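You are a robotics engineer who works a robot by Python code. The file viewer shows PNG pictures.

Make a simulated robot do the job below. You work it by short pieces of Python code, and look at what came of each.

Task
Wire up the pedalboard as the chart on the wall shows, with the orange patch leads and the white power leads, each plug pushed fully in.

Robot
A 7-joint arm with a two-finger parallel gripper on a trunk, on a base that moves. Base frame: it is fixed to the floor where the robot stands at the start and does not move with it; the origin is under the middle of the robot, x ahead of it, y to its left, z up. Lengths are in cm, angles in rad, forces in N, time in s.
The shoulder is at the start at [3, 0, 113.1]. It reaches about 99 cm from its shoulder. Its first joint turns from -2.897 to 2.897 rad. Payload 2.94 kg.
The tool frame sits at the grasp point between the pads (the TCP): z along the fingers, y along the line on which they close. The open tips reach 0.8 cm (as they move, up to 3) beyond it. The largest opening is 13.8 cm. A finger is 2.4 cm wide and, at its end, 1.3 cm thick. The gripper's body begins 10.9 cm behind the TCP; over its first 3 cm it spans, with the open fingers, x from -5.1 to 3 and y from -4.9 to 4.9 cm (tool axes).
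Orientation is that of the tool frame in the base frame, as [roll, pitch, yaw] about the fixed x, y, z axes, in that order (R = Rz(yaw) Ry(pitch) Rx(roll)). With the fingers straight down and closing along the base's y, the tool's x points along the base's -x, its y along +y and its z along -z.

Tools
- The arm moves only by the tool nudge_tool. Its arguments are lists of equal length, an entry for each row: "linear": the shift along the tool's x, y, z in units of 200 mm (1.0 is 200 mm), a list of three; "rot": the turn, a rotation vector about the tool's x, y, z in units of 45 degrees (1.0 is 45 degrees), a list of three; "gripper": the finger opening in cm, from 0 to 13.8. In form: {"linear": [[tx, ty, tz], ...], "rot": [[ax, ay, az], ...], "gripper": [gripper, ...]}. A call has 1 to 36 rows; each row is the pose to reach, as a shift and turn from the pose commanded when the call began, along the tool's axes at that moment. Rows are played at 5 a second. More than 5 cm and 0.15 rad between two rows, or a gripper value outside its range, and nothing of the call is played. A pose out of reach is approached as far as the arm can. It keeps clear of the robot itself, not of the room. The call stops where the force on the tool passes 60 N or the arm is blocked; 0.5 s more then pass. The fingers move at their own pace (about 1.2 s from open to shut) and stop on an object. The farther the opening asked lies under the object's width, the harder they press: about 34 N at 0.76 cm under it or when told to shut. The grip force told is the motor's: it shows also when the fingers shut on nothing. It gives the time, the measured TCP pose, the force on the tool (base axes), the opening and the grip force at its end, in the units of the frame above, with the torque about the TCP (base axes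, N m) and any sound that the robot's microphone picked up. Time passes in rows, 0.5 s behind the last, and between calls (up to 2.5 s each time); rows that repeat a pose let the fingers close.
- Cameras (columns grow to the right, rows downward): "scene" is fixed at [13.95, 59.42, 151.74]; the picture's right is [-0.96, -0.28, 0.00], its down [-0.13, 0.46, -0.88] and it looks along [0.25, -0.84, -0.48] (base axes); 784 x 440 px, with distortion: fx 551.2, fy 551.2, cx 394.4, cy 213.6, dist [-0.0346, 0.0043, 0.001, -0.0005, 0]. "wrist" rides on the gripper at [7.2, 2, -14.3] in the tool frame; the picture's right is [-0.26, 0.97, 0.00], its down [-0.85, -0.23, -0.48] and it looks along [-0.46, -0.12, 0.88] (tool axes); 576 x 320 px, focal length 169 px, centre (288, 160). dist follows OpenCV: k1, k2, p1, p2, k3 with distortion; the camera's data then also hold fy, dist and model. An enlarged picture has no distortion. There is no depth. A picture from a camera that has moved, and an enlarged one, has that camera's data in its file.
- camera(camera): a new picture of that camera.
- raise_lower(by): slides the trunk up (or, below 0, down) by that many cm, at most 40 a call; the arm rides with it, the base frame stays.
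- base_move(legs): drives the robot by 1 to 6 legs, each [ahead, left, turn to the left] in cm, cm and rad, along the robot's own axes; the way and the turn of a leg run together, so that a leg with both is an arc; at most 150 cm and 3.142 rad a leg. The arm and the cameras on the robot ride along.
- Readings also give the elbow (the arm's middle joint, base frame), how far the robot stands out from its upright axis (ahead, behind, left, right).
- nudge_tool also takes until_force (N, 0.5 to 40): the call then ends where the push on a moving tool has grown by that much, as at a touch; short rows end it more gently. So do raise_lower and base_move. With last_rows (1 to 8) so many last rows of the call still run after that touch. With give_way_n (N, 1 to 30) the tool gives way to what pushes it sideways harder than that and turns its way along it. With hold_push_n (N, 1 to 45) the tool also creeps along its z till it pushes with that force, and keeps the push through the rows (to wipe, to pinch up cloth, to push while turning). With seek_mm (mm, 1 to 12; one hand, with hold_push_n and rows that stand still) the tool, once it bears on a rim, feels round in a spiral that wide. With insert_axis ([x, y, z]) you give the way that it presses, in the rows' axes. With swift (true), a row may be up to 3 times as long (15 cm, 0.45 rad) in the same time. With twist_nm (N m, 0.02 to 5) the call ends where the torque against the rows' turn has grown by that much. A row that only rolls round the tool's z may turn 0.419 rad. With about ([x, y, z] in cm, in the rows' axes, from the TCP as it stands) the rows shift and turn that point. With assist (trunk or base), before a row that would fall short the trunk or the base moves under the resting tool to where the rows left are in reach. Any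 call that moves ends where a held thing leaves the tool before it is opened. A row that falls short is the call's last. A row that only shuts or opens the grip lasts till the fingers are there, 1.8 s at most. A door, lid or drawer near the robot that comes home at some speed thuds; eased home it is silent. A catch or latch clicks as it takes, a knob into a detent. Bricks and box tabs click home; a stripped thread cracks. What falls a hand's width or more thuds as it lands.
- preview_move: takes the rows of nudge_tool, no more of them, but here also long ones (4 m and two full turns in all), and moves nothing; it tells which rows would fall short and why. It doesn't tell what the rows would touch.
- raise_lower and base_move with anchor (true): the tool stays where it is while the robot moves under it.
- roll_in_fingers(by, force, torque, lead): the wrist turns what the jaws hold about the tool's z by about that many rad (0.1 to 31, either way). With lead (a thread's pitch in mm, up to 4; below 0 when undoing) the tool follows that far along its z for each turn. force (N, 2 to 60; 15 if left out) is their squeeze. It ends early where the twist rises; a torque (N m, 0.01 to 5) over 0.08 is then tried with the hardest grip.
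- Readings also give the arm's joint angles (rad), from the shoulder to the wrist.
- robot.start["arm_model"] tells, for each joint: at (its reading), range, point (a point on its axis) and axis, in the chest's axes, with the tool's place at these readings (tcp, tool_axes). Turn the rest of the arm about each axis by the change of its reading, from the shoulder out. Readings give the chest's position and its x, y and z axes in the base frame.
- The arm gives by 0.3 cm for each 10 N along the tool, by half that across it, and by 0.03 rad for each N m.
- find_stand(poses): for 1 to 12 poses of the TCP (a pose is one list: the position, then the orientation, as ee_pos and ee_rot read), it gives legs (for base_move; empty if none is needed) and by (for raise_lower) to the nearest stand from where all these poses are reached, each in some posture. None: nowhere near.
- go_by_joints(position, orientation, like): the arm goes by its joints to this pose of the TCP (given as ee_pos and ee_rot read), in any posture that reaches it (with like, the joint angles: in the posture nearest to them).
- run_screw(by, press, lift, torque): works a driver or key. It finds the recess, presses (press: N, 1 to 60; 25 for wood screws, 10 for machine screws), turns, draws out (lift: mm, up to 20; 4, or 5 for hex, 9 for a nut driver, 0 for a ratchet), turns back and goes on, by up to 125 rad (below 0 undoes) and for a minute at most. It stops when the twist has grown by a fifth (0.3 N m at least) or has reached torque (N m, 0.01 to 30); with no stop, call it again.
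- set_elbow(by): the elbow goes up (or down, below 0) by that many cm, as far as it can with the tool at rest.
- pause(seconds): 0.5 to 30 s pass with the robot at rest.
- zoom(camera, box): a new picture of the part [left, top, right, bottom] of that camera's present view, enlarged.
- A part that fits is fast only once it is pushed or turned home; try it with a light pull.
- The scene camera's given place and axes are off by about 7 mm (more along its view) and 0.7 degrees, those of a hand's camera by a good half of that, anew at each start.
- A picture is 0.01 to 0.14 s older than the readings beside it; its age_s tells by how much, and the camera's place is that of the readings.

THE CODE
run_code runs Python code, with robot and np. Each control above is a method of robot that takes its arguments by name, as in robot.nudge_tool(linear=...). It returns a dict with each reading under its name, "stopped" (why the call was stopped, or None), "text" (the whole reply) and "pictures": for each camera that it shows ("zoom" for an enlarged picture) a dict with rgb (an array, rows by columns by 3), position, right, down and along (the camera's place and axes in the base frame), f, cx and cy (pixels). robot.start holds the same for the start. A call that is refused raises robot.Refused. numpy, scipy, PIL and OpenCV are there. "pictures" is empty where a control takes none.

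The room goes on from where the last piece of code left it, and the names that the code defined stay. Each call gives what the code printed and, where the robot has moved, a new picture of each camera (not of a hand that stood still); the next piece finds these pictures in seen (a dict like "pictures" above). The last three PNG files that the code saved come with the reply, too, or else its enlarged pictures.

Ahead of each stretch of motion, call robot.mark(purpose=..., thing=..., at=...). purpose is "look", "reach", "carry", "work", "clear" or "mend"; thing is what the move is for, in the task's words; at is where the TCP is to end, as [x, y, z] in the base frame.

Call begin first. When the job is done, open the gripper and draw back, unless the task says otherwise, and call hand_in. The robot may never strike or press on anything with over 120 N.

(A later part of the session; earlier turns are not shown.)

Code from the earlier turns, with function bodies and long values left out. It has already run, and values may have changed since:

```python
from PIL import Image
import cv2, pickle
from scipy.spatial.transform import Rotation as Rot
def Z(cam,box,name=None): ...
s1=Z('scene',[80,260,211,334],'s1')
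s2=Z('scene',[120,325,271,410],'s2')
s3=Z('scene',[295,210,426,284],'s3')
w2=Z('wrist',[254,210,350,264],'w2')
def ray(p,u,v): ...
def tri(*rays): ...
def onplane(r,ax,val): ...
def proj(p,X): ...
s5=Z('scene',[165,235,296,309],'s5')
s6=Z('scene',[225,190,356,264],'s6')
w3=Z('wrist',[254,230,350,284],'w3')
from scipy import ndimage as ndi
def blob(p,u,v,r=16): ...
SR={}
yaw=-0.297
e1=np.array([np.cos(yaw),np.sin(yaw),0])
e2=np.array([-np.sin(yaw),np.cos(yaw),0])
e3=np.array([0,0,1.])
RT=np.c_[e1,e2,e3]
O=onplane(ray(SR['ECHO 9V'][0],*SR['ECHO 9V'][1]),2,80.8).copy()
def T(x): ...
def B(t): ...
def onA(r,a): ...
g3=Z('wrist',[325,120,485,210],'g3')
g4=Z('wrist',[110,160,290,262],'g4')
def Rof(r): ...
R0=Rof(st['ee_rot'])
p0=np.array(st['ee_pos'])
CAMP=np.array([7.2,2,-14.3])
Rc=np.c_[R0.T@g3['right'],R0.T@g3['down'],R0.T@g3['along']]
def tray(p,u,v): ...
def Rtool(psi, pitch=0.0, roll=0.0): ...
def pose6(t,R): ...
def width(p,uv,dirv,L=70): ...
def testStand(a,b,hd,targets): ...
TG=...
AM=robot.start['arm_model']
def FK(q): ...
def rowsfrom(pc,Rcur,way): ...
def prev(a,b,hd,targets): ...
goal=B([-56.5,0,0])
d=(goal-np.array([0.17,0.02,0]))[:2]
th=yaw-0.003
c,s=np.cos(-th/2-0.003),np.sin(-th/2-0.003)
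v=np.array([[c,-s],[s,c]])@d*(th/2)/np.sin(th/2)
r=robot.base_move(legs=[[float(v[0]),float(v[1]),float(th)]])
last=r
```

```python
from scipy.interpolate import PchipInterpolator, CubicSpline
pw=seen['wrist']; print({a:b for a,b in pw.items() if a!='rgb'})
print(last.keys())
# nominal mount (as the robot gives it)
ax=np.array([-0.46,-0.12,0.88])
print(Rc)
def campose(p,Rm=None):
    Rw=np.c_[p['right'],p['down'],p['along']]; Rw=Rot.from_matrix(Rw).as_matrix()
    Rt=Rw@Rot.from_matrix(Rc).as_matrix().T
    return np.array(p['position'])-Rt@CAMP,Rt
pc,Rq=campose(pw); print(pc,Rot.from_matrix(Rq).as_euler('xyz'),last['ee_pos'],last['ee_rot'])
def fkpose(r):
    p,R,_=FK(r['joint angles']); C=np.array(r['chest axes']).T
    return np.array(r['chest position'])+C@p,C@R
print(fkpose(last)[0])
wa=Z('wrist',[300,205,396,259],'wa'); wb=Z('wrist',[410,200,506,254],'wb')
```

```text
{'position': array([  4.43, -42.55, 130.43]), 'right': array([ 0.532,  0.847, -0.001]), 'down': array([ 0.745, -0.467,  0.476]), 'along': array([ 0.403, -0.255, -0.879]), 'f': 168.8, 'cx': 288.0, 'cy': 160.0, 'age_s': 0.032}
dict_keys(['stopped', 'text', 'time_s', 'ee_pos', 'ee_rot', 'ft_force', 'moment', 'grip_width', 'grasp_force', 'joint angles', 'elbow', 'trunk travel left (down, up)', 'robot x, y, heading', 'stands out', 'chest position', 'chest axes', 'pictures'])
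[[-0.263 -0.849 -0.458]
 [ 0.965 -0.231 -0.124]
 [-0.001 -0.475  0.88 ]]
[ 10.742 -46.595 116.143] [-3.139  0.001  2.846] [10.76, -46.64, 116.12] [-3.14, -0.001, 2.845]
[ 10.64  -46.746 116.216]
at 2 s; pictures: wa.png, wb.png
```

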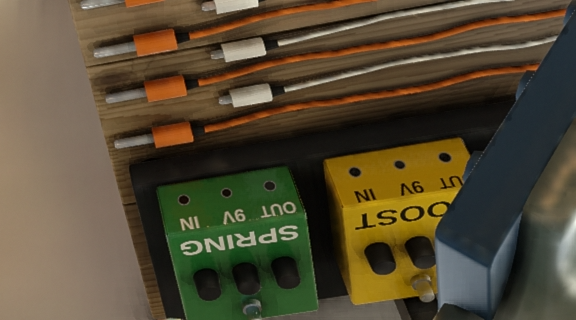

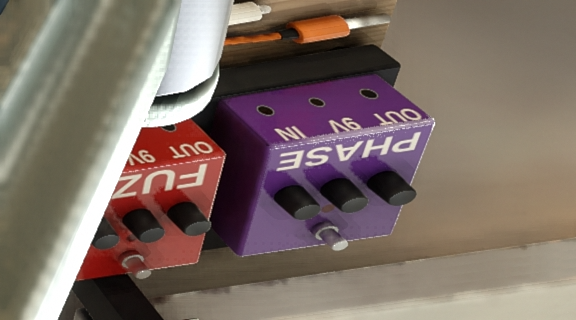

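```python
VIEWS=[]   # (picture, reading) pairs for calibration
VIEWS+= [(wa,last),(wb,last)]
class St: pass
S_=St()
def measured(r):
    ps=[np.array(r['ee_pos'])];Rs=[Rof(r['ee_rot'])]
    if 'wrist' in r.get('pictures',{}):
        a,b=campose(r['pictures']['wrist']);ps.append(a);Rs.append(b)
    return np.mean(ps,0),Rot.from_matrix(np.array(Rs)).mean().as_matrix()
S_.p,S_.R=measured(last); S_.g=13.8
RD=np.array([[-1,0,0],[0,1,0],[0,0,-1.]])
def ang(R):
    # psi, roll, pitch of Rtool
    e=Rot.from_matrix(RT.T@R@RD.T).as_euler('ZXY'); return np.array([e[0],-e[2],e[1]])  # psi,pitch,roll
def plan(way,v=4.0,w=0.135,ease=True,vend=0.8,start=None):
    # way: list of (a,b,z,psi,pitch,roll,grip) in the table frame
    q0=np.r_[T(S_.p),ang(S_.R),S_.g] if start is None else np.array(start)
    Q=np.vstack([q0]+[np.array(x,float) for x in way])
    seg=np.maximum(np.maximum(np.linalg.norm(np.diff(Q[:,:3],axis=0),axis=1)/v,np.linalg.norm(np.diff(Q[:,3:6],axis=0),axis=1)/w),1e-3)
    s=np.r_[0,np.cumsum(seg)]
    f=PchipInterpolator(s,Q,axis=0)
    ss=np.linspace(0,s[-1],2001);D=f(ss)
    dl=np.linalg.norm(np.diff(D[:,:3],axis=0),axis=1);dr=np.linalg.norm(np.diff(D[:,3:6],axis=0),axis=1)
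    L=np.r_[0,np.cumsum(dl)];Lm=(L[1:]+L[:-1])/2
    vv=np.full(len(dl),v)
    if ease: vv=np.minimum(vv,np.minimum(np.sqrt(1.2**2+2*1.6*Lm),np.sqrt(vend**2+2*0.9*(L[-1]-Lm))))
    dt=np.maximum(np.maximum(dl/vv,dr/w),1e-9);t=np.r_[0,np.cumsum(dt)]
    n=max(1,int(np.ceil(t[-1])));tt=np.linspace(0,t[-1],n+1)[1:]
    return f(np.interp(tt,t,ss))
def args(rows):
    lin,rot=rowsfrom(S_.p,S_.R,[(B(q[:3]),Rtool(q[3],q[4],q[5])) for q in rows])
    return dict(linear=lin,rot=rot,gripper=[float(np.clip(q[6],0,13.8)) for q in rows])
LOG=[]
def play(rows,quiet=False,**kw):
    global last
    r=robot.nudge_tool(**args(rows),**kw); last=r
    q=rows[-1]; mp,mR=measured(r)
    if r['stopped'] is None and not any(k in kw for k in('hold_push_n','give_way_n')):
        S_.p,S_.R=B(q[:3]),Rtool(q[3],q[4],q[5])
    else: S_.p,S_.R=mp,mR
    S_.g=float(q[6]); LOG.append((np.array(q),r,kw))
    if not quiet:
        print('t',r['time_s'],'n',len(rows),'stop',r['stopped'],'| cmd',np.array(q[:6]),'meas',T(mp),ang(mR),'| F',np.array(r['ft_force'])@RT,'M',np.array(r['moment'])@RT,'grip',r['grip_width'],r['grasp_force'])
        extra=[l for l in r['text'].split('\n') if l.split(':')[0] not in ('time_s','ee_pos','ee_rot','ft_force','moment','grip_width','grasp_force','joint angles','elbow','trunk travel left (down, up)','robot x, y, heading','stands out','chest position','chest axes')]
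        if extra: print('   ',extra)
    return r
def mark(purpose,thing,t): robot.mark(purpose=purpose,thing=thing,at=[float(x) for x in B(t[:3])])
print(T(S_.p),ang(S_.R),ang(Rtool(0.3,0.1,0.2)))
rows=plan([(-38,-22,108,0.05,0,0,9),(-15,4,95,0.35,0,0,5)],v=4.5)
print(rows)
print(robot.preview_move(**args(rows))['text'])
mark('reach','white power lead',[-5.4,21.3,79.5])
r=play(rows); print(r['text'])
```

```text
[-59.554 -31.879 116.12 ] [ 0.    -0.001 -0.002] [0.3 0.1 0.2]
[[-57.823 -31.368 115.549   0.001  -0.001  -0.001  13.393]
 [-54.773 -30.363 114.521   0.003  -0.001  -0.001  12.678]
 [-50.945 -28.902 113.183   0.009  -0.     -0.001  11.791]
 [-47.196 -27.241 111.806   0.018  -0.     -0.     10.94 ]
 [-43.556 -25.385 110.387   0.029  -0.     -0.     10.14 ]
 [-40.044 -23.333 108.916   0.042  -0.     -0.      9.405]
 [-36.683 -21.079 107.388   0.056   0.      0.      8.746]
 [-33.472 -18.618 105.858   0.076   0.      0.      8.13 ]
 [-30.412 -15.965 104.337   0.102   0.      0.      7.55 ]
 [-27.509 -13.138 102.825   0.133   0.      0.      7.01 ]
 [-24.765 -10.151 101.321   0.168   0.      0.      6.516]
 [-22.186  -7.018  99.824   0.206   0.      0.      6.07 ]
 [-19.792  -3.776  98.342   0.248   0.      0.      5.679]
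 [-17.875  -0.901  97.076   0.285   0.      0.      5.387]
 [-16.478   1.381  96.098   0.315   0.      0.      5.19 ]
 [-15.536   3.024  95.406   0.337   0.      0.      5.067]
 [-15.      4.     95.      0.35    0.      0.      5.   ]]
every row is in reach
t 6.5 n 17 stop None | cmd [-15.     4.    95.     0.35   0.     0.  ] meas [-14.917   4.058  95.26 ] [ 0.347  0.001 -0.001] | F [-0.258 -0.183  1.2  ] M [-0.015  0.016 -0.02 ] grip 4.99 0.0
    ["joints allow a turn about the tool's z of: [4.189, -2.793]"]
time_s: 6.5
ee_pos: [63.96, -25.34, 95.26]
ee_rot: [-3.141, 0.001, -3.092]
ft_force: [-0.3, -0.1, 1.2]
moment: [-0.01, 0.02, -0.02]
grip_width: 4.99
grasp_force: 0.0
joint angles: [-0.569, 0.328, -0.531, 2.14, 0.248, 0.73, -0.471]
elbow: [39.72, -15.62, 146.35]
joints allow a turn about the tool's z of: [4.189, -2.793]
trunk travel left (down, up): [-35.2, 10.2]
robot x, y, heading: [22.9, -17.03, -0.294]
stands out: [47.2, 28.3, 28.3, 28.3]
chest position: [22.64, -17.01, 113.11]
chest axes: [[0.9564, -0.2922, 0.0], [0.2922, 0.9564, 0.0], [0.0, 0.0, 1.0]]
at 6 s; pictures: scene, wrist
```

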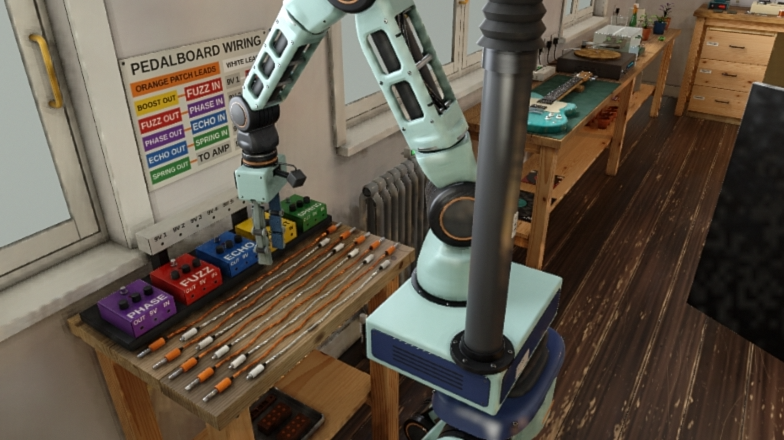

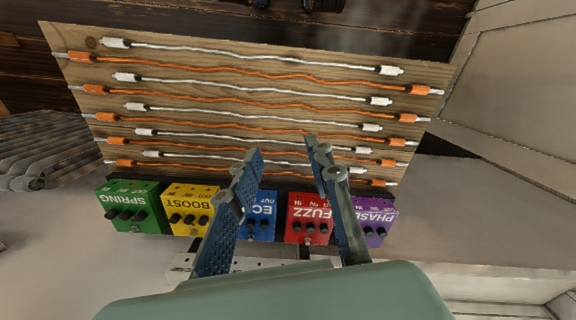

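```python
def mosaic(cam,box,scale=4,name=None):
    # stitch enlarged tiles of the wrist camera into one pinhole picture
    x0,y0,x1,y1=box; tw,th_=576//scale,320//scale
    out=np.zeros(((y1-y0)*scale,(x1-x0)*scale,3),np.uint8); meta=None
    for ty in range(y0,y1,th_):
        for tx in range(x0,x1,tw):
            ax_,ay_=min(tx,576-tw),min(ty,320-th_)
            p=Z(cam,[ax_,ay_,ax_+tw,ay_+th_]); meta=p
            k=p['f']/(168.8*scale)
            M=np.array([[1/k,0,(288-x0)*scale-0.5-(p['cx']-0.5)/k],[0,1/k,(160-y0)*scale-0.5-(p['cy']-0.5)/k]])
            w=cv2.warpAffine(p['rgb'],M,(out.shape[1],out.shape[0]),flags=cv2.INTER_LINEAR,borderMode=cv2.BORDER_REPLICATE)
            xs=slice((tx-x0)*scale,(min(tx+tw,x1)-x0)*scale);ys=slice((ty-y0)*scale,(min(ty+th_,y1)-y0)*scale)
            out[ys,xs]=w[ys,xs]
    P_=dict(meta);P_.update(rgb=out,f=168.8*scale,cx=(288-x0)*scale,cy=(160-y0)*scale)
    if name: Image.fromarray(out).save(name+'.png')
    return P_
import time;t0=time.time()
m1=mosaic('wrist',[40,20,472,300],4,'m1'); print(time.time()-t0)
VIEWS.append((m1,last))
sg=Z('scene',[205,200,336,274],'sg')
```

```text
10.714401483535767
at 6 s; pictures: m1.png, sg.png
```

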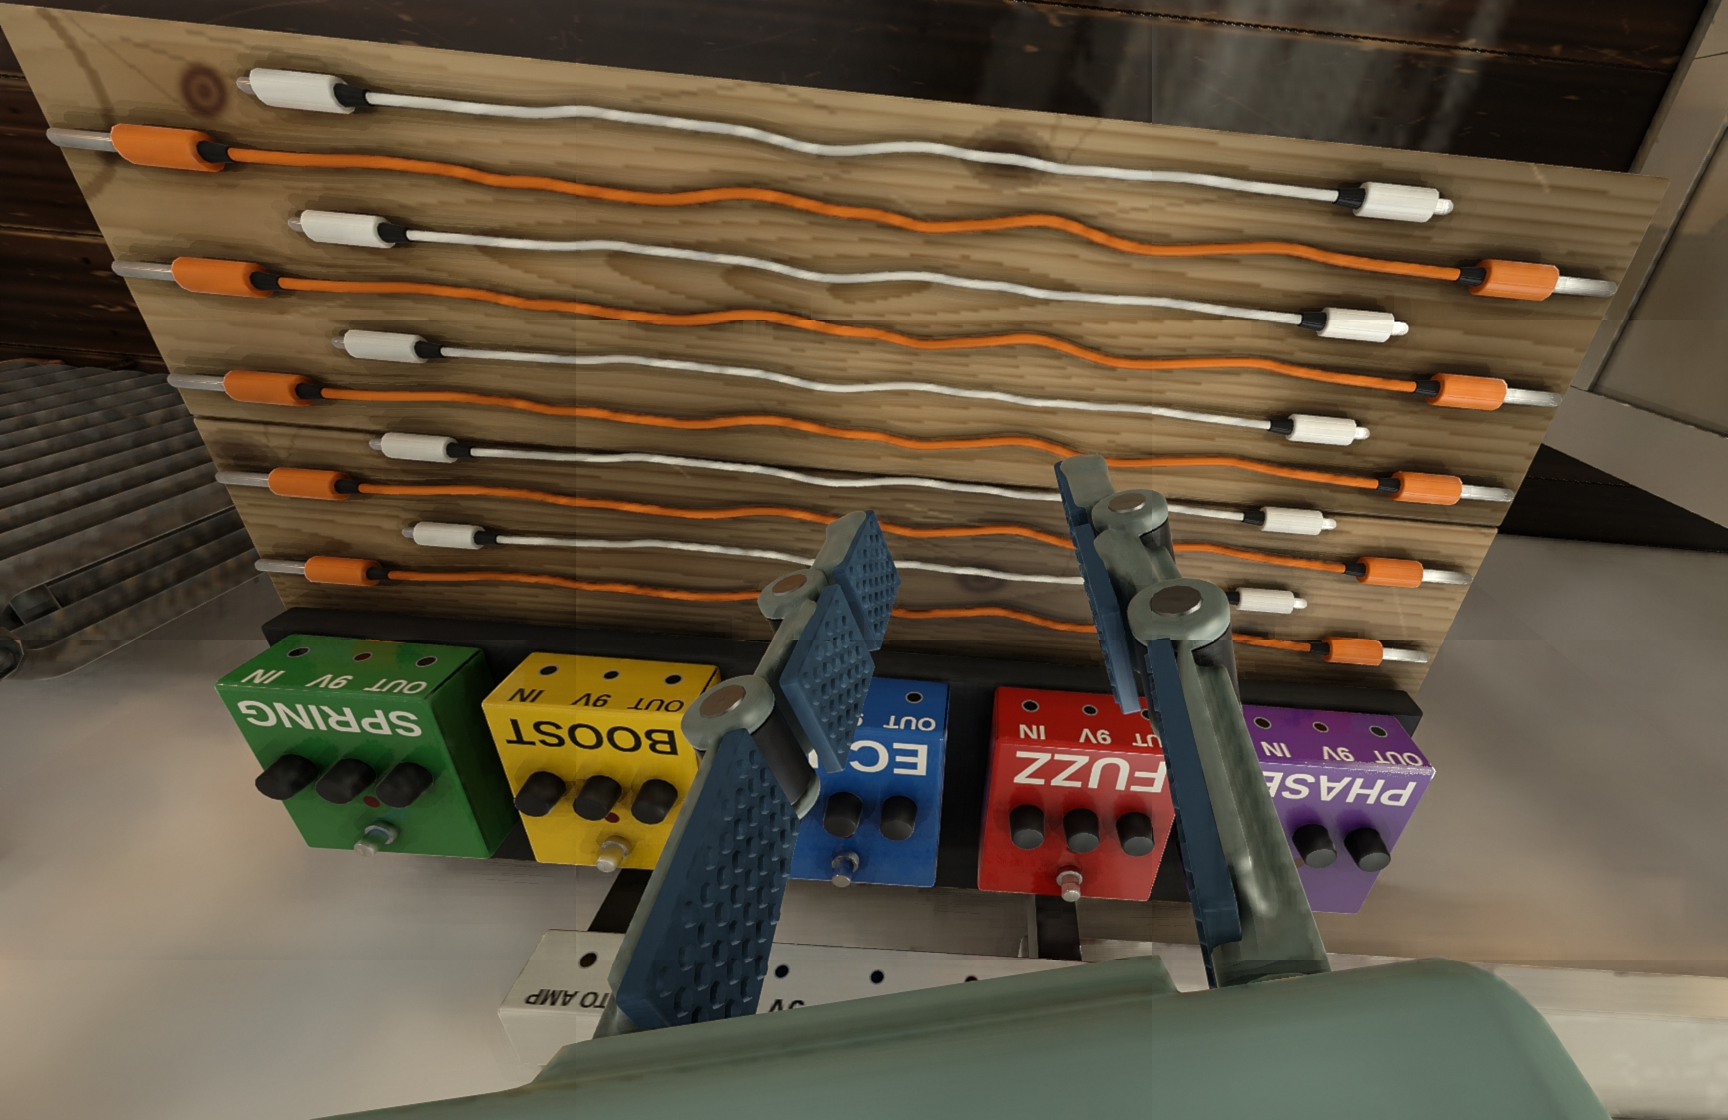

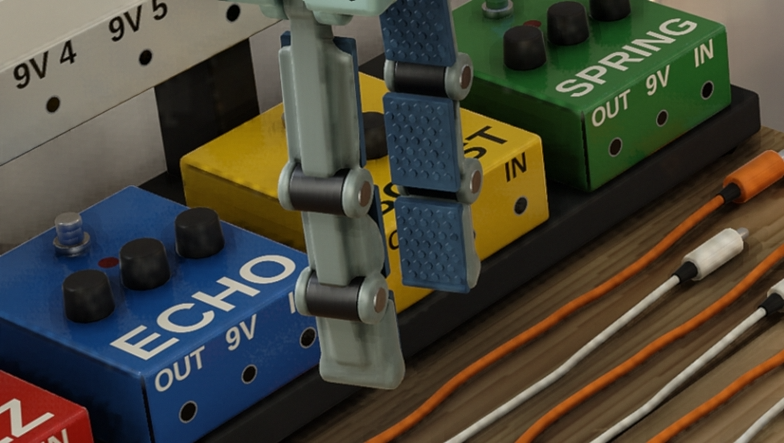

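```python
from scipy.optimize import least_squares
PED=['PHASE','FUZZ','ECHO','BOOST','SPRING']
STR=['9V1','9V2','9V3','9V4','9V5','AMP']
OBS=[]  # (kind, view id, picture, name, uv)
POSE={} # view id -> measured tool pose
def blobf(p,u,v,r):
    b=blob(p,u,v,r); return np.array(b[:2]),b[2]
def addobs(vid,p,d,r=12):
    for n,uv in d.items():
        b,area=blobf(p,*uv,r); print(vid,n,b,area,end=' | '); OBS.append(('w',vid,p,n,b))
    print()
for n,(p,b) in SR.items(): OBS.append(('s',None,p,n,np.array(b)))
POSE[0]=measured(robot.start); POSE[1]=measured(VIEWS[0][1]); POSE[2]=measured(last)
addobs(0,w3,{'SPRING IN':(88,207),'SPRING 9V':(126,208),'SPRING OUT':(164,210)},8)
addobs(1,wa,{'SPRING IN':(183,200),'SPRING 9V':(226,192),'SPRING OUT':(269,185),'BOOST IN':(355,172),'BOOST 9V':(399,164),'BOOST OUT':(444,157)},9)
addobs(1,wb,{'PHASE IN':(265,110),'PHASE 9V':(317,102),'PHASE OUT':(369,93)},12)
addobs(2,m1,{'SPRING IN':(298,652),'SPRING OUT':(426,661),'BOOST IN':(548,670),'BOOST 9V':(611,675),'BOOST OUT':(673,679),'ECHO OUT':(914,697),'FUZZ IN':(1030,706),'FUZZ 9V':(1090,710),'PHASE IN':(1262,723),'PHASE 9V':(1321,727),'PHASE OUT':(1378,731),'AMP':(587,960),'9V4':(781,971),'9V3':(877,976)},13)
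```

```text
0 SPRING IN [ 88.3   207.427] 55 | 0 SPRING 9V [125.962 208.423] 39 | 0 SPRING OUT [164.091 206.419] 149 | 
1 SPRING IN [183.617 199.933] 60 | 1 SPRING 9V [226.458 192.875] 48 | 1 SPRING OUT [269.931 186.023] 65 | 1 BOOST IN [354.994 172.054] 83 | 1 BOOST 9V [399.808 164.931] 65 | 1 BOOST OUT [444.895 157.465] 86 | 
1 PHASE IN [265.587 110.688] 80 | 1 PHASE 9V [316.933 102.217] 60 | 1 PHASE OUT [368.873  93.934] 83 | 
2 SPRING IN [298.247 652.116] 99 | 2 SPRING OUT [426.212 661.462] 104 | 2 BOOST IN [548.56  670.466] 116 | 2 BOOST 9V [611.261 675.034] 88 | 2 BOOST OUT [673.257 679.535] 115 | 2 ECHO OUT [914.177 697.375] 96 | 2 FUZZ IN [1030.353  705.911] 95 | 2 FUZZ 9V [1089.917  710.194] 72 | 2 PHASE IN [1262.5  723. ] 76 | 2 PHASE 9V [1320.939  727.36 ] 57 | 2 PHASE OUT [1378.209  731.411] 79 | 2 AMP [588.223 960.114] 184 | 2 9V4 [781.848 971.365] 141 | 2 9V3 [877.179 977.022] 134 |
at 6 s; pictures: none, as the robot has not moved
```

```python
OBS=[o for o in OBS if not(o[1]==0 and o[3]=='SPRING OUT')]
def barrel(p,u,v,col,r=80,op=None):
    u0,v0=int(u),int(v);x0,y0=max(u0-r,0),max(v0-r,0)
    sub=p['rgb'][y0:v0+r,x0:u0+r].astype(float);R_,G_,B_=sub[...,0],sub[...,1],sub[...,2]
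    if col=='o': m=(R_>1.62*G_)&(R_>75)&(R_>2.6*B_)|((R_>190)&(R_>1.35*G_)&(R_-B_>100))
    else: m=(B_>0.8*R_)&(B_>105)
    m=ndi.binary_fill_holes(ndi.binary_closing(m,iterations=1))
    dt=ndi.distance_transform_edt(m); rad=dt[max(v0-y0-6,0):v0-y0+7,max(u0-x0-6,0):u0-x0+7].max()
    k=max(int(rad*0.62),2); se=cv2.getStructuringElement(cv2.MORPH_ELLIPSE,(2*k+1,2*k+1))
    mo=cv2.morphologyEx(m.astype(np.uint8),cv2.MORPH_OPEN,se)
    lab,n=ndi.label(mo); mm=lab==lab[v0-y0,u0-x0]
    yy,xx=np.nonzero(mm); return np.array([xx.mean()+x0+.5,yy.mean()+y0+.5]),mm,(x0,y0)
def addplugs(kind,vid,p,d,r=80):
    vis=p['rgb'].copy()
    for n,uv in d.items():
        c,mm,(x0,y0)=barrel(p,*uv,'o' if n[0]=='O' else 'w',r)
        OBS.append((kind,vid,p,n,c)); print(n,c-np.array(uv),end=' ')
        cs,_=cv2.findContours(mm.astype(np.uint8),cv2.RETR_EXTERNAL,cv2.CHAIN_APPROX_NONE,offset=(x0,y0)); cv2.drawContours(vis,cs,-1,(0,255,0),1)
    print(); return vis
v1=addplugs('s',None,s2,dict(zip(['O1L','O2L','O3L','O4L','O5L','W1L','W2L','W3L','W4L','W5L'],[(195,103),(275,157),(357,205),(444,257),(534,311),(365,47),(445,91),(528,137),(617,186),(707,236)])))
v2=addplugs('s',None,s3,dict(zip(['O1R','O2R','O3R','O4R','O5R','W1R','W2R','W3R','W4R','W5R'],[(216,117),(302,148),(388,178),(477,209),(568,241),(175,194),(262,224),(349,257),(442,292),(537,326)])))
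v3=addplugs('w',2,m1,dict(zip(['O1R','O2R','O3R','O4R','O5R','W1R','W2R','W3R','W4R','W5R','O1L','O2L','O3L','O4L','O5L','W1L','W2L','W3L','W4L','W5L'],
 [(340,571),(307,484),(266,387),(218,277),(163,147),(447,535),(419,447),(384,346),(345,229),(298,91),(1354,651),(1392,572),(1428,488),(1470,392),(1518,280),(1267,601),(1293,521),(1322,430),(1358,324),(1399,203)])))
Image.fromarray(np.vstack([v1,v2])).save('v1.png')
Image.fromarray(np.hstack([v3[50:700,30:520],v3[50:700,1200:1650]])).save('v3.png')
f1=Z('wrist',[225,125,333,215],'f1')
```

```text
O1L [ 3.134 -2.365] O2L [ 3.608 -2.666] O3L [ 4.179 -1.477] O4L [ 3.954 -2.564] O5L [ 4.615 -3.087] W1L [-0.363 -2.235] W2L [-0.489 -1.795] W3L [ 0.337 -1.582] W4L [-1.509 -2.833] W5L [ 0.249 -1.226] 
O1R [ 5.683 -3.129] O2R [ 4.8   -1.742] O3R [ 5.302 -1.806] O4R [ 6.189 -1.15 ] O5R [ 7.169 -0.886] W1R [ 2.764 -4.901] W2R [ 2.245 -3.958] W3R [ 3.375 -4.332] W4R [ 2.415 -6.288] W5R [ 3.039 -5.62 ] 
O1R [-3.436 -0.316] O2R [-3.84  -1.156] O3R [-4.72  -0.214] O4R [-4.961 -1.492] O5R [-5.977 -0.791] W1R [-3.284  2.127] W2R [-5.322  2.263] W3R [-2.718  1.063] W4R [-4.091 -0.23 ] W5R [-4.568 -1.681] O1L [1.519 0.195] O2L [1.66  0.252] O3L [1.917 0.796] O4L [1.059 0.522] O5L [1.1   0.875] W1L [1.912 1.394] W2L [3.033 1.516] W3L [3.098 0.244] W4L [3.05 1.47] W5L [ 2.886 -0.219]
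at 6 s; pictures: v1.png, v3.png, f1.png
```

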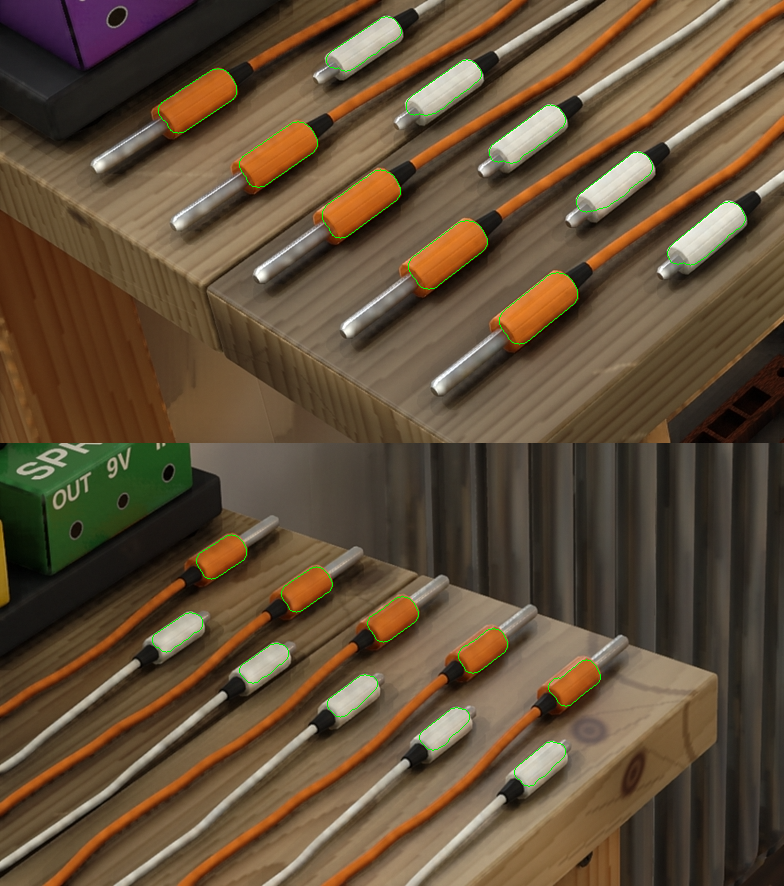

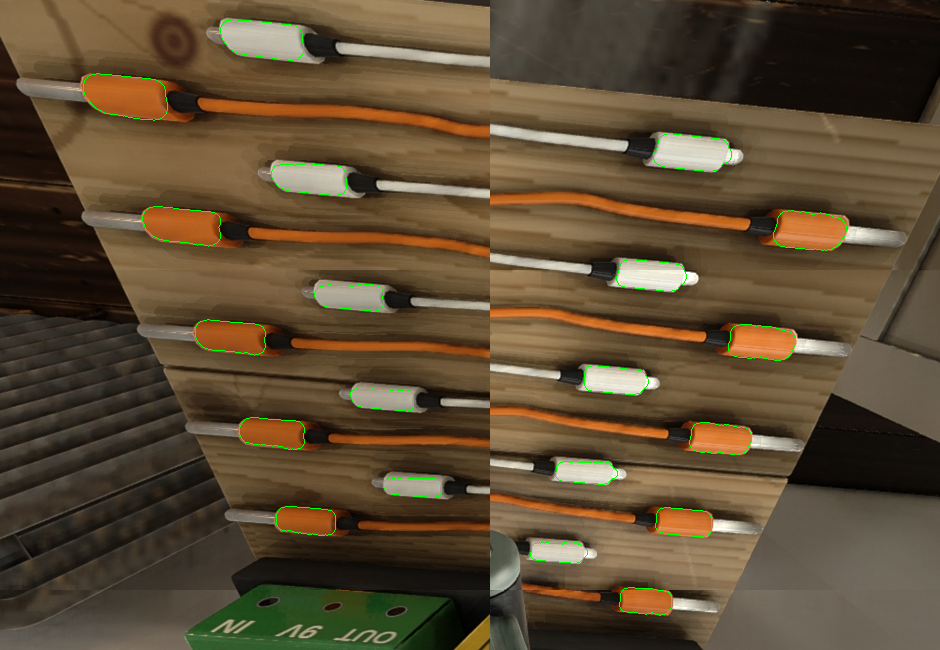

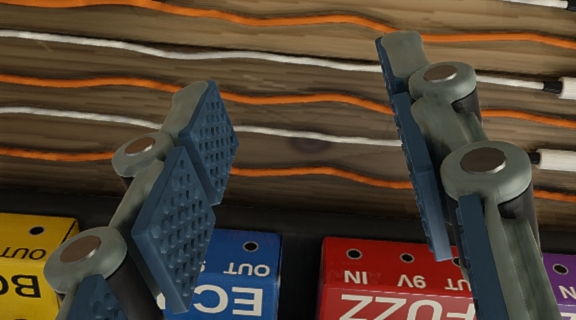

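```python
OBS=[o for o in OBS if not(o[3][0] in 'OW' and o[3][1].isdigit())]
def addman(kind,vid,p,d):
    for n,uv in d.items(): OBS.append((kind,vid,p,n,np.array(uv,float)))
addman('s',None,s2,dict(zip(['O1L','O2L','O3L','O4L','O5L','W1L','W2L','W3L','W4L','W5L'],[(195,103),(275,157),(357,205),(444,257),(534,311),(365,48),(445,92),(528,138),(617,186),(707,237)])))
addman('s',None,s3,dict(zip(['O1R','O2R','O3R','O4R','O5R','W1R','W2R','W3R','W4R','W5R'],[(216,117),(302,149),(388,179),(477,210),(568,242),(175,194),(262,224),(349,257),(442,292),(537,326)])))
addman('w',2,m1,dict(zip(['O1R','O2R','O3R','O4R','O5R','W1R','W2R','W3R','W4R','W5R','O1L','O2L','O3L','O4L','O5L','W1L','W2L','W3L','W4L','W5L'],
 [(341,571),(308,484),(267,387),(219,277),(165,147),(448,536),(420,447),(386,346),(347,229),(300,92),(1354,651),(1392,572),(1428,488),(1470,392),(1517,280),(1267,601),(1293,521),(1322,430),(1358,324),(1398,203)])))
addman('w',0,w2,dict(zip(['O1R','O2R','O3R','O4R','O5R','W1R','W2R','W3R','W4R','W5R'],[(96,265),(96,228),(96,190),(95,151),(95,110),(169,247),(170,211),(171,173),(172,132),(173,89)])))
# finger features: (picture, set id, name, side, uv)
FOBS=[(g3,'a','k1',1,(231,79)),(g3,'a','k2',1,(385,188)),(g4,'a','k1',-1,(229,96)),(g4,'a','k2',-1,(113,224)),
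 (g3,'a','tp',1,(101,46)),(g3,'a','tm',1,(107,123)),(g4,'a','tp',-1,(334,21)),(g4,'a','tm',-1,(364,74)),
 (f1,'b','k1',1,(440,72.5)),(f1,'b','k2',1,(483,159)),(f1,'b','k1',-1,(139,145)),(f1,'b','k2',-1,(81,248.5)),
 (f1,'b','tp',1,(375,38)),(f1,'b','tp',-1,(214,80)),(f1,'b','tm',-1,(239,141))]
GW={'a':13.81,'b':4.99}
RcN=Rot.from_matrix(Rc).as_matrix()
PLN=[c+str(i)+s for c in 'OW' for i in range(1,6) for s in 'LR']
def holes(g):
    # g: da,db,dyaw,zs,pitch,sp,sa,sb,ssp,sz
    H={}
    for i,k in enumerate(PED):
        for j,n in enumerate(['OUT','9V','IN']): H[k+' '+n]=np.array([0,(2-i)*g[4]+(1-j)*g[5],g[3]])
    for i,n in enumerate(STR): H[n]=np.array([g[6],g[7]+(2.5-i)*g[8],g[9]])
    Rz=Rot.from_euler('z',g[2]).as_matrix()
    return {n:Rz@h+np.array([g[0],g[1],0]) for n,h in H.items()}
def pp(p,C,Rw,X):
    x=Rw.T@(X-C); return np.array([p['cx']+p['f']*x[0]/x[2],p['cy']+p['f']*x[1]/x[2]])
SC0=np.array(s1['position']);SR0=Rot.from_matrix(np.c_[s1['right'],s1['down'],s1['along']]).as_matrix()
def unpack(x):
    d={};i=0
    for n,k in [('g',10),('wm',6),('sc',6),('zt',1),('pl',40),('fk',5),('fz',len(GW)),('vp',6*len(POSE))]:
        d[n]=x[i:i+k];i+=k
    return d
def fpoint(d,sid,n,side):
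    xk,yk,z1,z2,yp=d['fk']; zt=d['fz'][list(GW).index(sid)]; h=GW[sid]/2
    return {'k1':[xk,side*(h+yk),zt-z1],'k2':[xk,side*(h+yk),zt-z2],'tp':[1.2,side*(h+yp),zt],'tm':[-1.2,side*(h+yp),zt]}[n]
def resid(x,show=False):
    d=unpack(x);H=holes(d['g']);out=[]
    cp=CAMP+d['wm'][:3];cR=Rot.from_rotvec(d['wm'][3:]).as_matrix()@RcN
    sC=SC0+d['sc'][:3];sR=Rot.from_rotvec(d['sc'][3:]).as_matrix()@SR0
    cams={}
    for j,(vid,(tp,tR)) in enumerate(POSE.items()):
        e=d['vp'][6*j:6*j+6];tR2=Rot.from_rotvec(e[3:]).as_matrix()@tR
        cams[vid]=(tp+e[:3]+tR2@cp,tR2@cR); out+=list(e[:3]/0.08)+list(e[3:]/0.0015)
    for kind,vid,p,n,uv in OBS:
        if n in H: X=B(H[n]);sg_=0.5
        else:
            j=PLN.index(n);X=B([d['pl'][2*j],d['pl'][2*j+1],d['zt'][0]+(0.7 if n[0]=='O' else 0.6)]);sg_=1.5
        C,Rw=(sC,sR) if kind=='s' else cams[vid]
        e=pp(p,C,Rw,X)-uv; out+=list(e/sg_)
        if show and np.linalg.norm(e)/sg_>2: print(kind,vid,n,e)
    for p,sid,n,side,uv in FOBS:
        e=pp(p,cp,cR,np.array(fpoint(d,sid,n,side)))-uv; out+=list(e/(1.0 if n[0]=='k' else 2.))
        if show: print(sid,n,side,e,end='; ')
    out+=list(d['wm'][:3]/0.35)+list(d['wm'][3:]/0.006)+list(d['sc'][:3]/0.8)+list(d['sc'][3:]/0.012)
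    out+=[(d['fk'][4]-0.03)/0.06]
    return np.array(out)
pl0=[]
for n in PLN: pl0+=[-2.6-4.8*(int(n[1])-1)-(2.6 if n[0]=='W' else 0),(27.2 if n[0]=='O' else 21.3)*(1 if n[2]=='L' else -1)]
def x_init(): return np.r_[[0,0,0,80.8,12.3,3.11,12.3,0,4.82,88],np.zeros(12),76.5,pl0,[1.5,1,4,7.7,0.03],[2.]*len(GW),np.zeros(6*len(POSE))]
def solve():
    sol=least_squares(resid,x_init(),loss='soft_l1',f_scale=2,x_scale='jac'); d=unpack(sol.x)
    cov=np.linalg.inv(sol.jac.T@sol.jac); sd=unpack(np.sqrt(np.diag(cov)))
    resid(sol.x,True);print('\ncost',sol.cost,len(sol.fun))
    for k in d:
        if k in('pl',): print({n:tuple(np.round(d[k][2*j:2*j+2],2).tolist()) for j,n in enumerate(PLN)})
        elif k=='vp': print(d[k].reshape(-1,6))
        else: print(k,np.round(d[k],4).tolist(),'+-',sd[k])
    return d
D=solve()
```

```text
a k1 1 [ 1.09  -1.088]; a k2 1 [-0.764  0.723]; a k1 -1 [-0.43  -0.471]; a k2 -1 [0.581 0.841]; a tp 1 [-0.824 -3.203]; a tm 1 [0.961 0.199]; a tp -1 [-0.65  -1.933]; a tm -1 [1.307 2.675]; b k1 1 [ 2.318 -1.764]; b k2 1 [-1.566  0.927]; b k1 -1 [-1.308 -0.287]; b k2 -1 [0.524 0.003]; b tp 1 [-0.006  0.359]; b tp -1 [ 0.613 -0.962]; b tm -1 [0.725 2.693]; 
cost 29.23971345512931 253
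g [-0.1254, -1.3552, -0.0081, 82.3051, 12.2144, 3.1032, 12.3518, -0.0102, 4.8061, 89.3702] +- [0.127 0.092 0.002 0.354 0.025 0.008 0.059 0.027 0.011 0.358]
wm [0.4408, 0.6989, 0.098, 0.006, 0.0019, 0.0007] +- [0.059 0.024 0.33  0.001 0.002 0.001]
sc [1.0744, -1.0963, 0.5371, -0.0034, -0.0006, -0.0118] +- [0.23  0.226 0.382 0.001 0.002 0.002]
zt [78.2057] +- [0.351]
{'O1L': (-2.6, 25.57), 'O1R': (-3.12, -28.55), 'O2L': (-7.65, 25.83), 'O2R': (-8.03, -28.36), 'O3L': (-12.3, 25.86), 'O3R': (-12.76, -28.3), 'O4L': (-17.01, 25.91), 'O4R': (-17.41, -28.31), 'O5L': (-21.69, 25.94), 'O5R': (-22.1, -28.23), 'W1L': (-5.37, 19.92), 'W1R': (-5.65, -22.45), 'W2L': (-10.03, 19.94), 'W2R': (-10.36, -22.42), 'W3L': (-14.69, 19.96), 'W3R': (-15.01, -22.38), 'W4L': (-19.43, 19.99), 'W4R': (-19.72, -22.34), 'W5L': (-24.07, 20.04), 'W5R': (-24.37, -22.36)}
fk [1.3717, 1.464, 3.6892, 7.7605, 0.0503] +- [0.056 0.031 0.107 0.104 0.036]
fz [0.6736, 2.8185] +- [0.347 0.35 ]
[[ 0.031 -0.024  0.013 -0.     0.    -0.   ]
 [-0.022 -0.04   0.03  -0.    -0.    -0.001]
 [-0.018  0.079 -0.049 -0.001 -0.001  0.   ]]
at 6 s; pictures: none, as the robot has not moved
```

```python
def adopt(D):
    global O,yaw,e1,e2,RT,CP,CR,SCp,SCR,HOLE,ZT,PL
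    g=D['g'].copy()
    Hb={n:B(h) for n,h in holes(g).items()}
    Pb={n:B([D['pl'][2*j],D['pl'][2*j+1],D['zt'][0]+(0.7 if n[0]=='O' else 0.6)]) for j,n in enumerate(PLN)}
    O=B([g[0],g[1],0]);yaw=yaw+g[2]
    e1=np.array([np.cos(yaw),np.sin(yaw),0]);e2=np.array([-np.sin(yaw),np.cos(yaw),0]);RT=np.c_[e1,e2,e3]
    HOLE={n:T(h) for n,h in Hb.items()};PL={n:T(h) for n,h in Pb.items()};ZT=D['zt'][0]
    CP=CAMP+D['wm'][:3];CR=Rot.from_rotvec(D['wm'][3:]).as_matrix()@RcN
    SCp=SC0+D['sc'][:3];SCR=Rot.from_rotvec(D['sc'][3:]).as_matrix()@SR0
adopt(D)
def fixS(p):
    q=dict(p);q.update(position=SCp,right=SCR[:,0],down=SCR[:,1],along=SCR[:,2]);return q
def fixW(p,pose):
    tp,tR=pose;Rw=tR@CR;q=dict(p);q.update(position=tp+tR@CP,right=Rw[:,0],down=Rw[:,1],along=Rw[:,2]);return q
def vpose(vid):
    j=list(POSE).index(vid);e=D['vp'][6*j:6*j+6];return POSE[vid][0]+e[:3],Rot.from_rotvec(e[3:]).as_matrix()@POSE[vid][1]
M1=fixW(m1,vpose(2))
print({n:np.round(v,2).tolist() for n,v in PL.items()})
print('board top corner R',T(tri(ray(M1,262,628),ray(fixS(s6),639,152))[0]),tri(ray(M1,262,628),ray(fixS(s6),639,152))[1])
print('board bottom R',T(onplane(ray(M1,284,608),2,ZT)),T(onplane(ray(fixS(s6),641,188),2,ZT)))
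print('board bottom L',T(onplane(ray(M1,1410,692),2,ZT)),T(onplane(ray(fixS(s2),52,141),2,ZT)))
print('pedal bottom',T(onA(ray(M1,998,687),0)),'top',T(onA(ray(M1,991,742),0)))
print('table corners',T(onplane(ray(M1,1667,178),2,ZT)),T(onplane(ray(fixS(s3),717,231),2,ZT)))
print('footswitch',T(tri(ray(M1,1071,893),ray(fixS(s5),48,151))[0]),'knob',T(tri(ray(M1,1080,838),ray(fixS(s5),123,187))[0]))
b1=Z('wrist',[80,150,176,204],'b1'); b2=Z('wrist',[335,160,431,214],'b2')
```

```text
{'O1L': [-2.7, 26.9, 78.91], 'O1R': [-2.77, -27.22, 78.91], 'O2L': [-7.74, 27.12, 78.91], 'O2R': [-7.68, -27.07, 78.91], 'O3L': [-12.4, 27.12, 78.91], 'O3R': [-12.41, -27.05, 78.91], 'O4L': [-17.1, 27.13, 78.91], 'O4R': [-17.07, -27.09, 78.91], 'O5L': [-21.79, 27.12, 78.91], 'O5R': [-21.75, -27.06, 78.91], 'W1L': [-5.41, 21.23, 78.81], 'W1R': [-5.36, -21.14, 78.81], 'W2L': [-10.08, 21.22, 78.81], 'W2R': [-10.06, -21.15, 78.81], 'W3L': [-14.74, 21.2, 78.81], 'W3R': [-14.71, -21.15, 78.81], 'W4L': [-19.48, 21.19, 78.81], 'W4R': [-19.42, -21.15, 78.81], 'W5L': [-24.12, 21.2, 78.81], 'W5R': [-24.08, -21.2, 78.81]}
board top corner R [  0.178 -31.17   80.429] [0.07483352070312319, 0.07483352070312274]
board bottom R [  0.439 -32.056  78.206] [  0.617 -31.747  78.206]
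board bottom L [ 0.348 31.644 78.206] [ 0.787 30.777 78.206]
pedal bottom [ 0.     7.42  80.971] top [ 0.     7.079 85.115]
table corners [-25.933  31.871  78.206] [-25.933 -32.108  78.206]
footswitch [ 9.392 12.205 86.169] knob [ 5.323 12.098 85.994]
at 6 s; pictures: b1.png, b2.png
```

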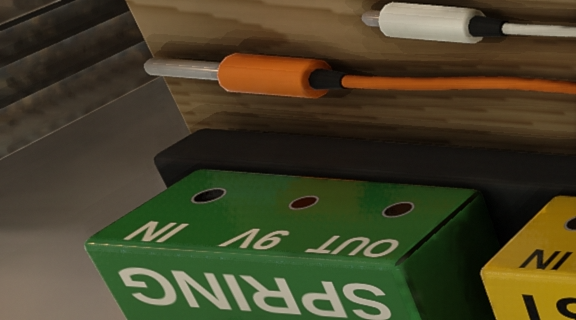

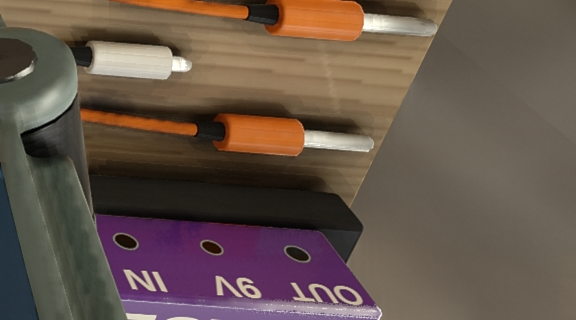

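```python
H2=np.pi/2
mark('reach','white power lead',[-5.41,20.8,81.2])
rows=plan([(-7.5,17,89.5,1.3,0,0,2.2),(-5.41,20.78,84.2,H2,0,0,1.7)])
r=play(rows)
def wview(r=None):
    r=r or last
    return measured(r)
def wz(t,scale=6,name=None,pose=None):
    pose=pose or measured(last)
    base=fixW(dict(f=168.8,cx=288.,cy=160.),pose); uv=proj(base,B(t))
    w,h=576/scale,320/scale
    x0=float(np.clip(round(uv[0]-w/2),0,576-w));y0=float(np.clip(round(uv[1]-h/2),0,320-h))
    return fixW(Z('wrist',[x0,y0,x0+w,y0+h],name),pose)
m2=mosaic('wrist',[144,60,432,300],4,'m2')
```

```text
t 9.1 n 11 stop None | cmd [-5.41  20.78  84.2    1.571  0.     0.   ] meas [-5.217 20.756 84.4  ] [ 1.572 -0.002 -0.001] | F [ 0.055 -0.507 -0.3  ] M [ 0.009 -0.029  0.   ] grip 1.74 0.0
    ["joints allow a turn about the tool's z of: [4.887, -2.618]"]
at 9 s; pictures: scene, wrist, m2.png
```

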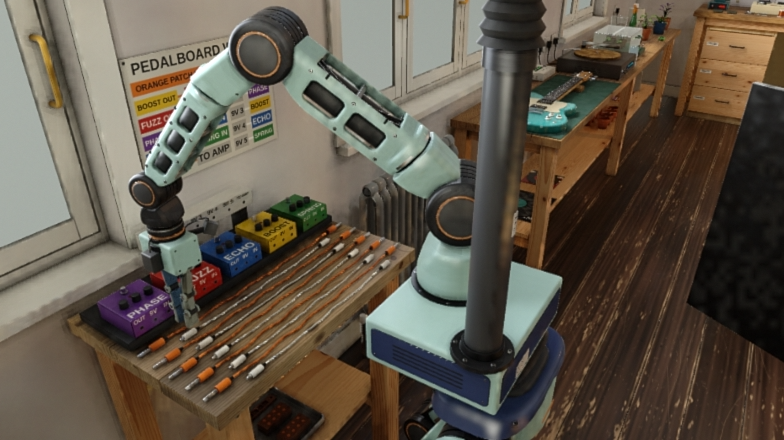

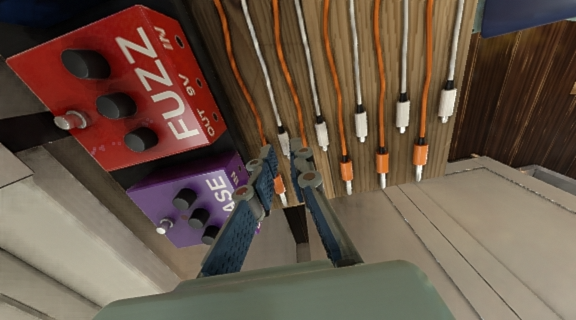

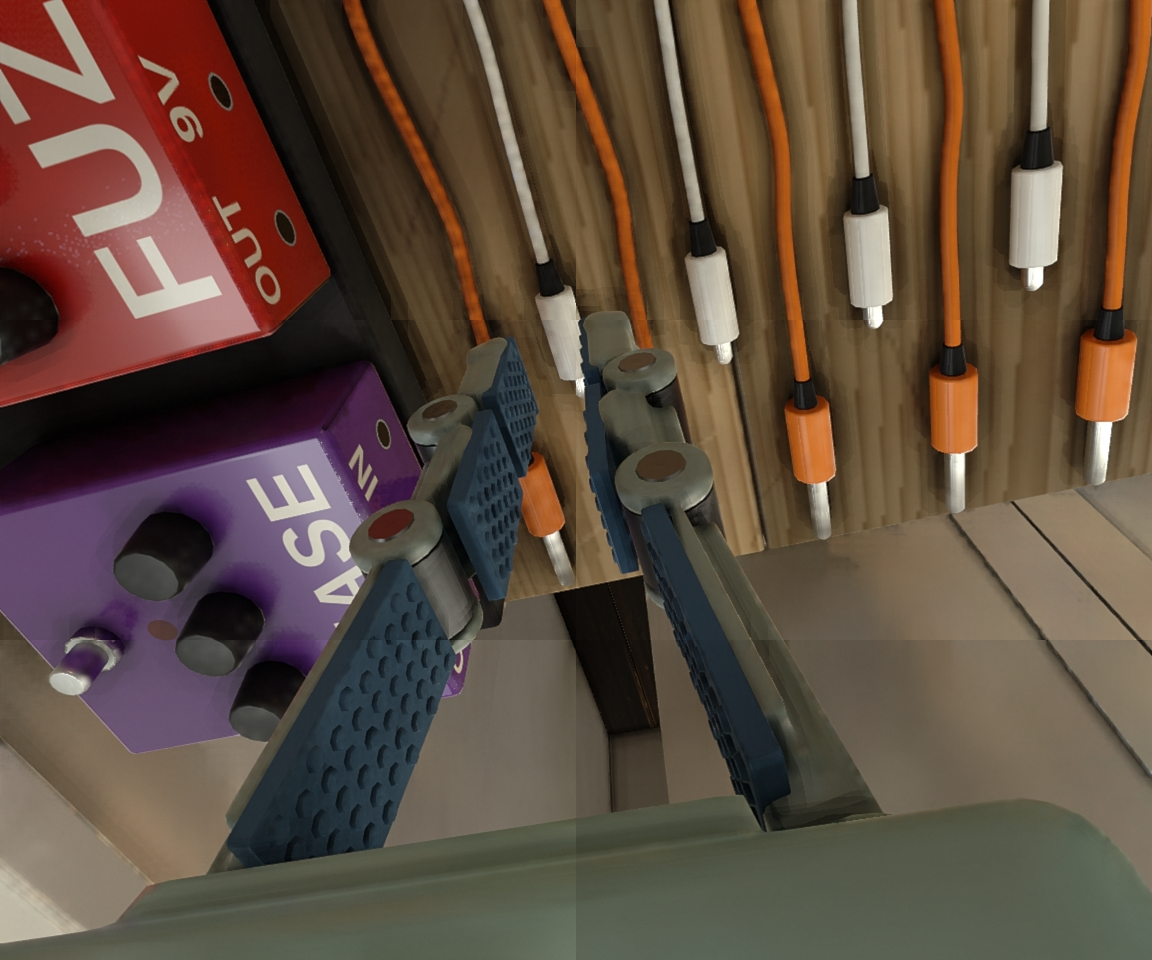

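```python
POSE[3]=measured(last)
addobs(3,m2,{'FUZZ 9V':(220,91),'FUZZ OUT':(286,227),'PHASE IN':(383,434)},24)
addman('w',3,m2,{'W1L':(562,334),'W2L':(711,298),'W3L':(868,257),'W4L':(1036,215),'O3L':(810,440),'O4L':(954,408),'O5L':(1106,375)})
GW['c']=1.74
FOBS+=[(m2,'c','k1',1,(636,362)),(m2,'c','k2',1,(661,465)),(m2,'c','k1',-1,(439,409)),(m2,'c','k2',-1,(391,525)),(m2,'c','tp',-1,(514,337)),(m2,'c','tm',-1,(539,403)),(m2,'c','tp',1,(581,317))]
sgz=Z('scene',[130,280,261,354],'sgz')
def x_init(): return np.r_[[0,0,0,82.3,12.2,3.1,12.35,0,4.8,89.4],D['wm'],D['sc'],78.2,np.concatenate([PL[n][:2] for n in PLN]),[1.4,1.4,3.7,7.7,0.03],[2.]*len(GW),np.zeros(6*len(POSE))]
D=solve()
print(T(vpose(3)[0]),ang(vpose(3)[1]))
```

```text
3 FUZZ 9V [220.761  91.883] 360 | 3 FUZZ OUT [285.304 227.92 ] 362 | 3 PHASE IN [383.479 434.228] 191 | 
a k1 1 [ 1.372 -1.139]; a k2 1 [-0.618  0.776]; a k1 -1 [-0.431 -0.325]; a k2 -1 [0.845 0.948]; a tp 1 [-0.795 -4.14 ]; a tm 1 [ 0.982 -0.853]; a tp -1 [-0.35  -2.632]; a tm -1 [1.572 1.862]; b k1 1 [ 2.295 -1.735]; b k2 1 [-1.659  1.07 ]; b k1 -1 [-1.241 -0.206]; b k2 -1 [0.705 0.145]; b tp 1 [ 0.314 -0.432]; b tp -1 [ 0.571 -1.591]; b tm -1 [0.684 1.968]; c k1 1 [ 3.608 -2.159]; c k2 1 [-2.068  0.837]; c k1 -1 [-2.289  0.074]; c k2 -1 [ 1.299 -0.269]; c tp -1 [-0.871 -1.452]; c tm -1 [-0.321  7.051]; c tp 1 [-1.721  1.761]; 
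cost 54.40403196915554 293
g [0.0135, -0.0567, 0.0003, 82.3832, 12.2034, 3.0992, 12.3357, -0.0124, 4.8019, 89.4601] +- [0.076 0.065 0.001 0.338 0.018 0.006 0.055 0.027 0.009 0.342]
wm [0.447, 0.701, 0.0802, 0.0063, 0.001, 0.0011] +- [0.047 0.02  0.328 0.001 0.001 0.001]
sc [0.9404, -1.2439, 0.441, -0.0037, -0.0022, -0.0111] +- [0.205 0.166 0.374 0.001 0.002 0.002]
zt [78.2399] +- [0.337]
{'O1L': (-2.65, 26.81), 'O1R': (-2.7, -27.29), 'O2L': (-7.7, 27.03), 'O2R': (-7.62, -27.13), 'O3L': (-12.34, 27.01), 'O3R': (-12.36, -27.11), 'O4L': (-17.07, 27.01), 'O4R': (-17.02, -27.15), 'O5L': (-21.78, 27.01), 'O5R': (-21.7, -27.1), 'W1L': (-5.26, 21.09), 'W1R': (-5.29, -21.21), 'W2L': (-9.99, 21.12), 'W2R': (-10.01, -21.21), 'W3L': (-14.69, 21.09), 'W3R': (-14.66, -21.2), 'W4L': (-19.45, 21.08), 'W4R': (-19.37, -21.2), 'W5L': (-24.08, 21.11), 'W5R': (-24.03, -21.25)}
fk [1.3748, 1.4575, 3.7438, 7.8061, 0.0599] +- [0.044 0.019 0.088 0.085 0.026]
fz [0.6893, 2.8288, 2.7209] +- [0.339 0.34  0.34 ]
[[ 0.021 -0.031  0.005 -0.     0.    -0.   ]
 [-0.014 -0.039  0.022 -0.    -0.    -0.001]
 [-0.027  0.019 -0.057 -0.002 -0.002  0.001]
 [ 0.012  0.064  0.023  0.     0.001 -0.001]]
[-5.225 20.821 84.423] [ 1.57  -0.002  0.   ]
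at 9 s; pictures: sgz.png
```

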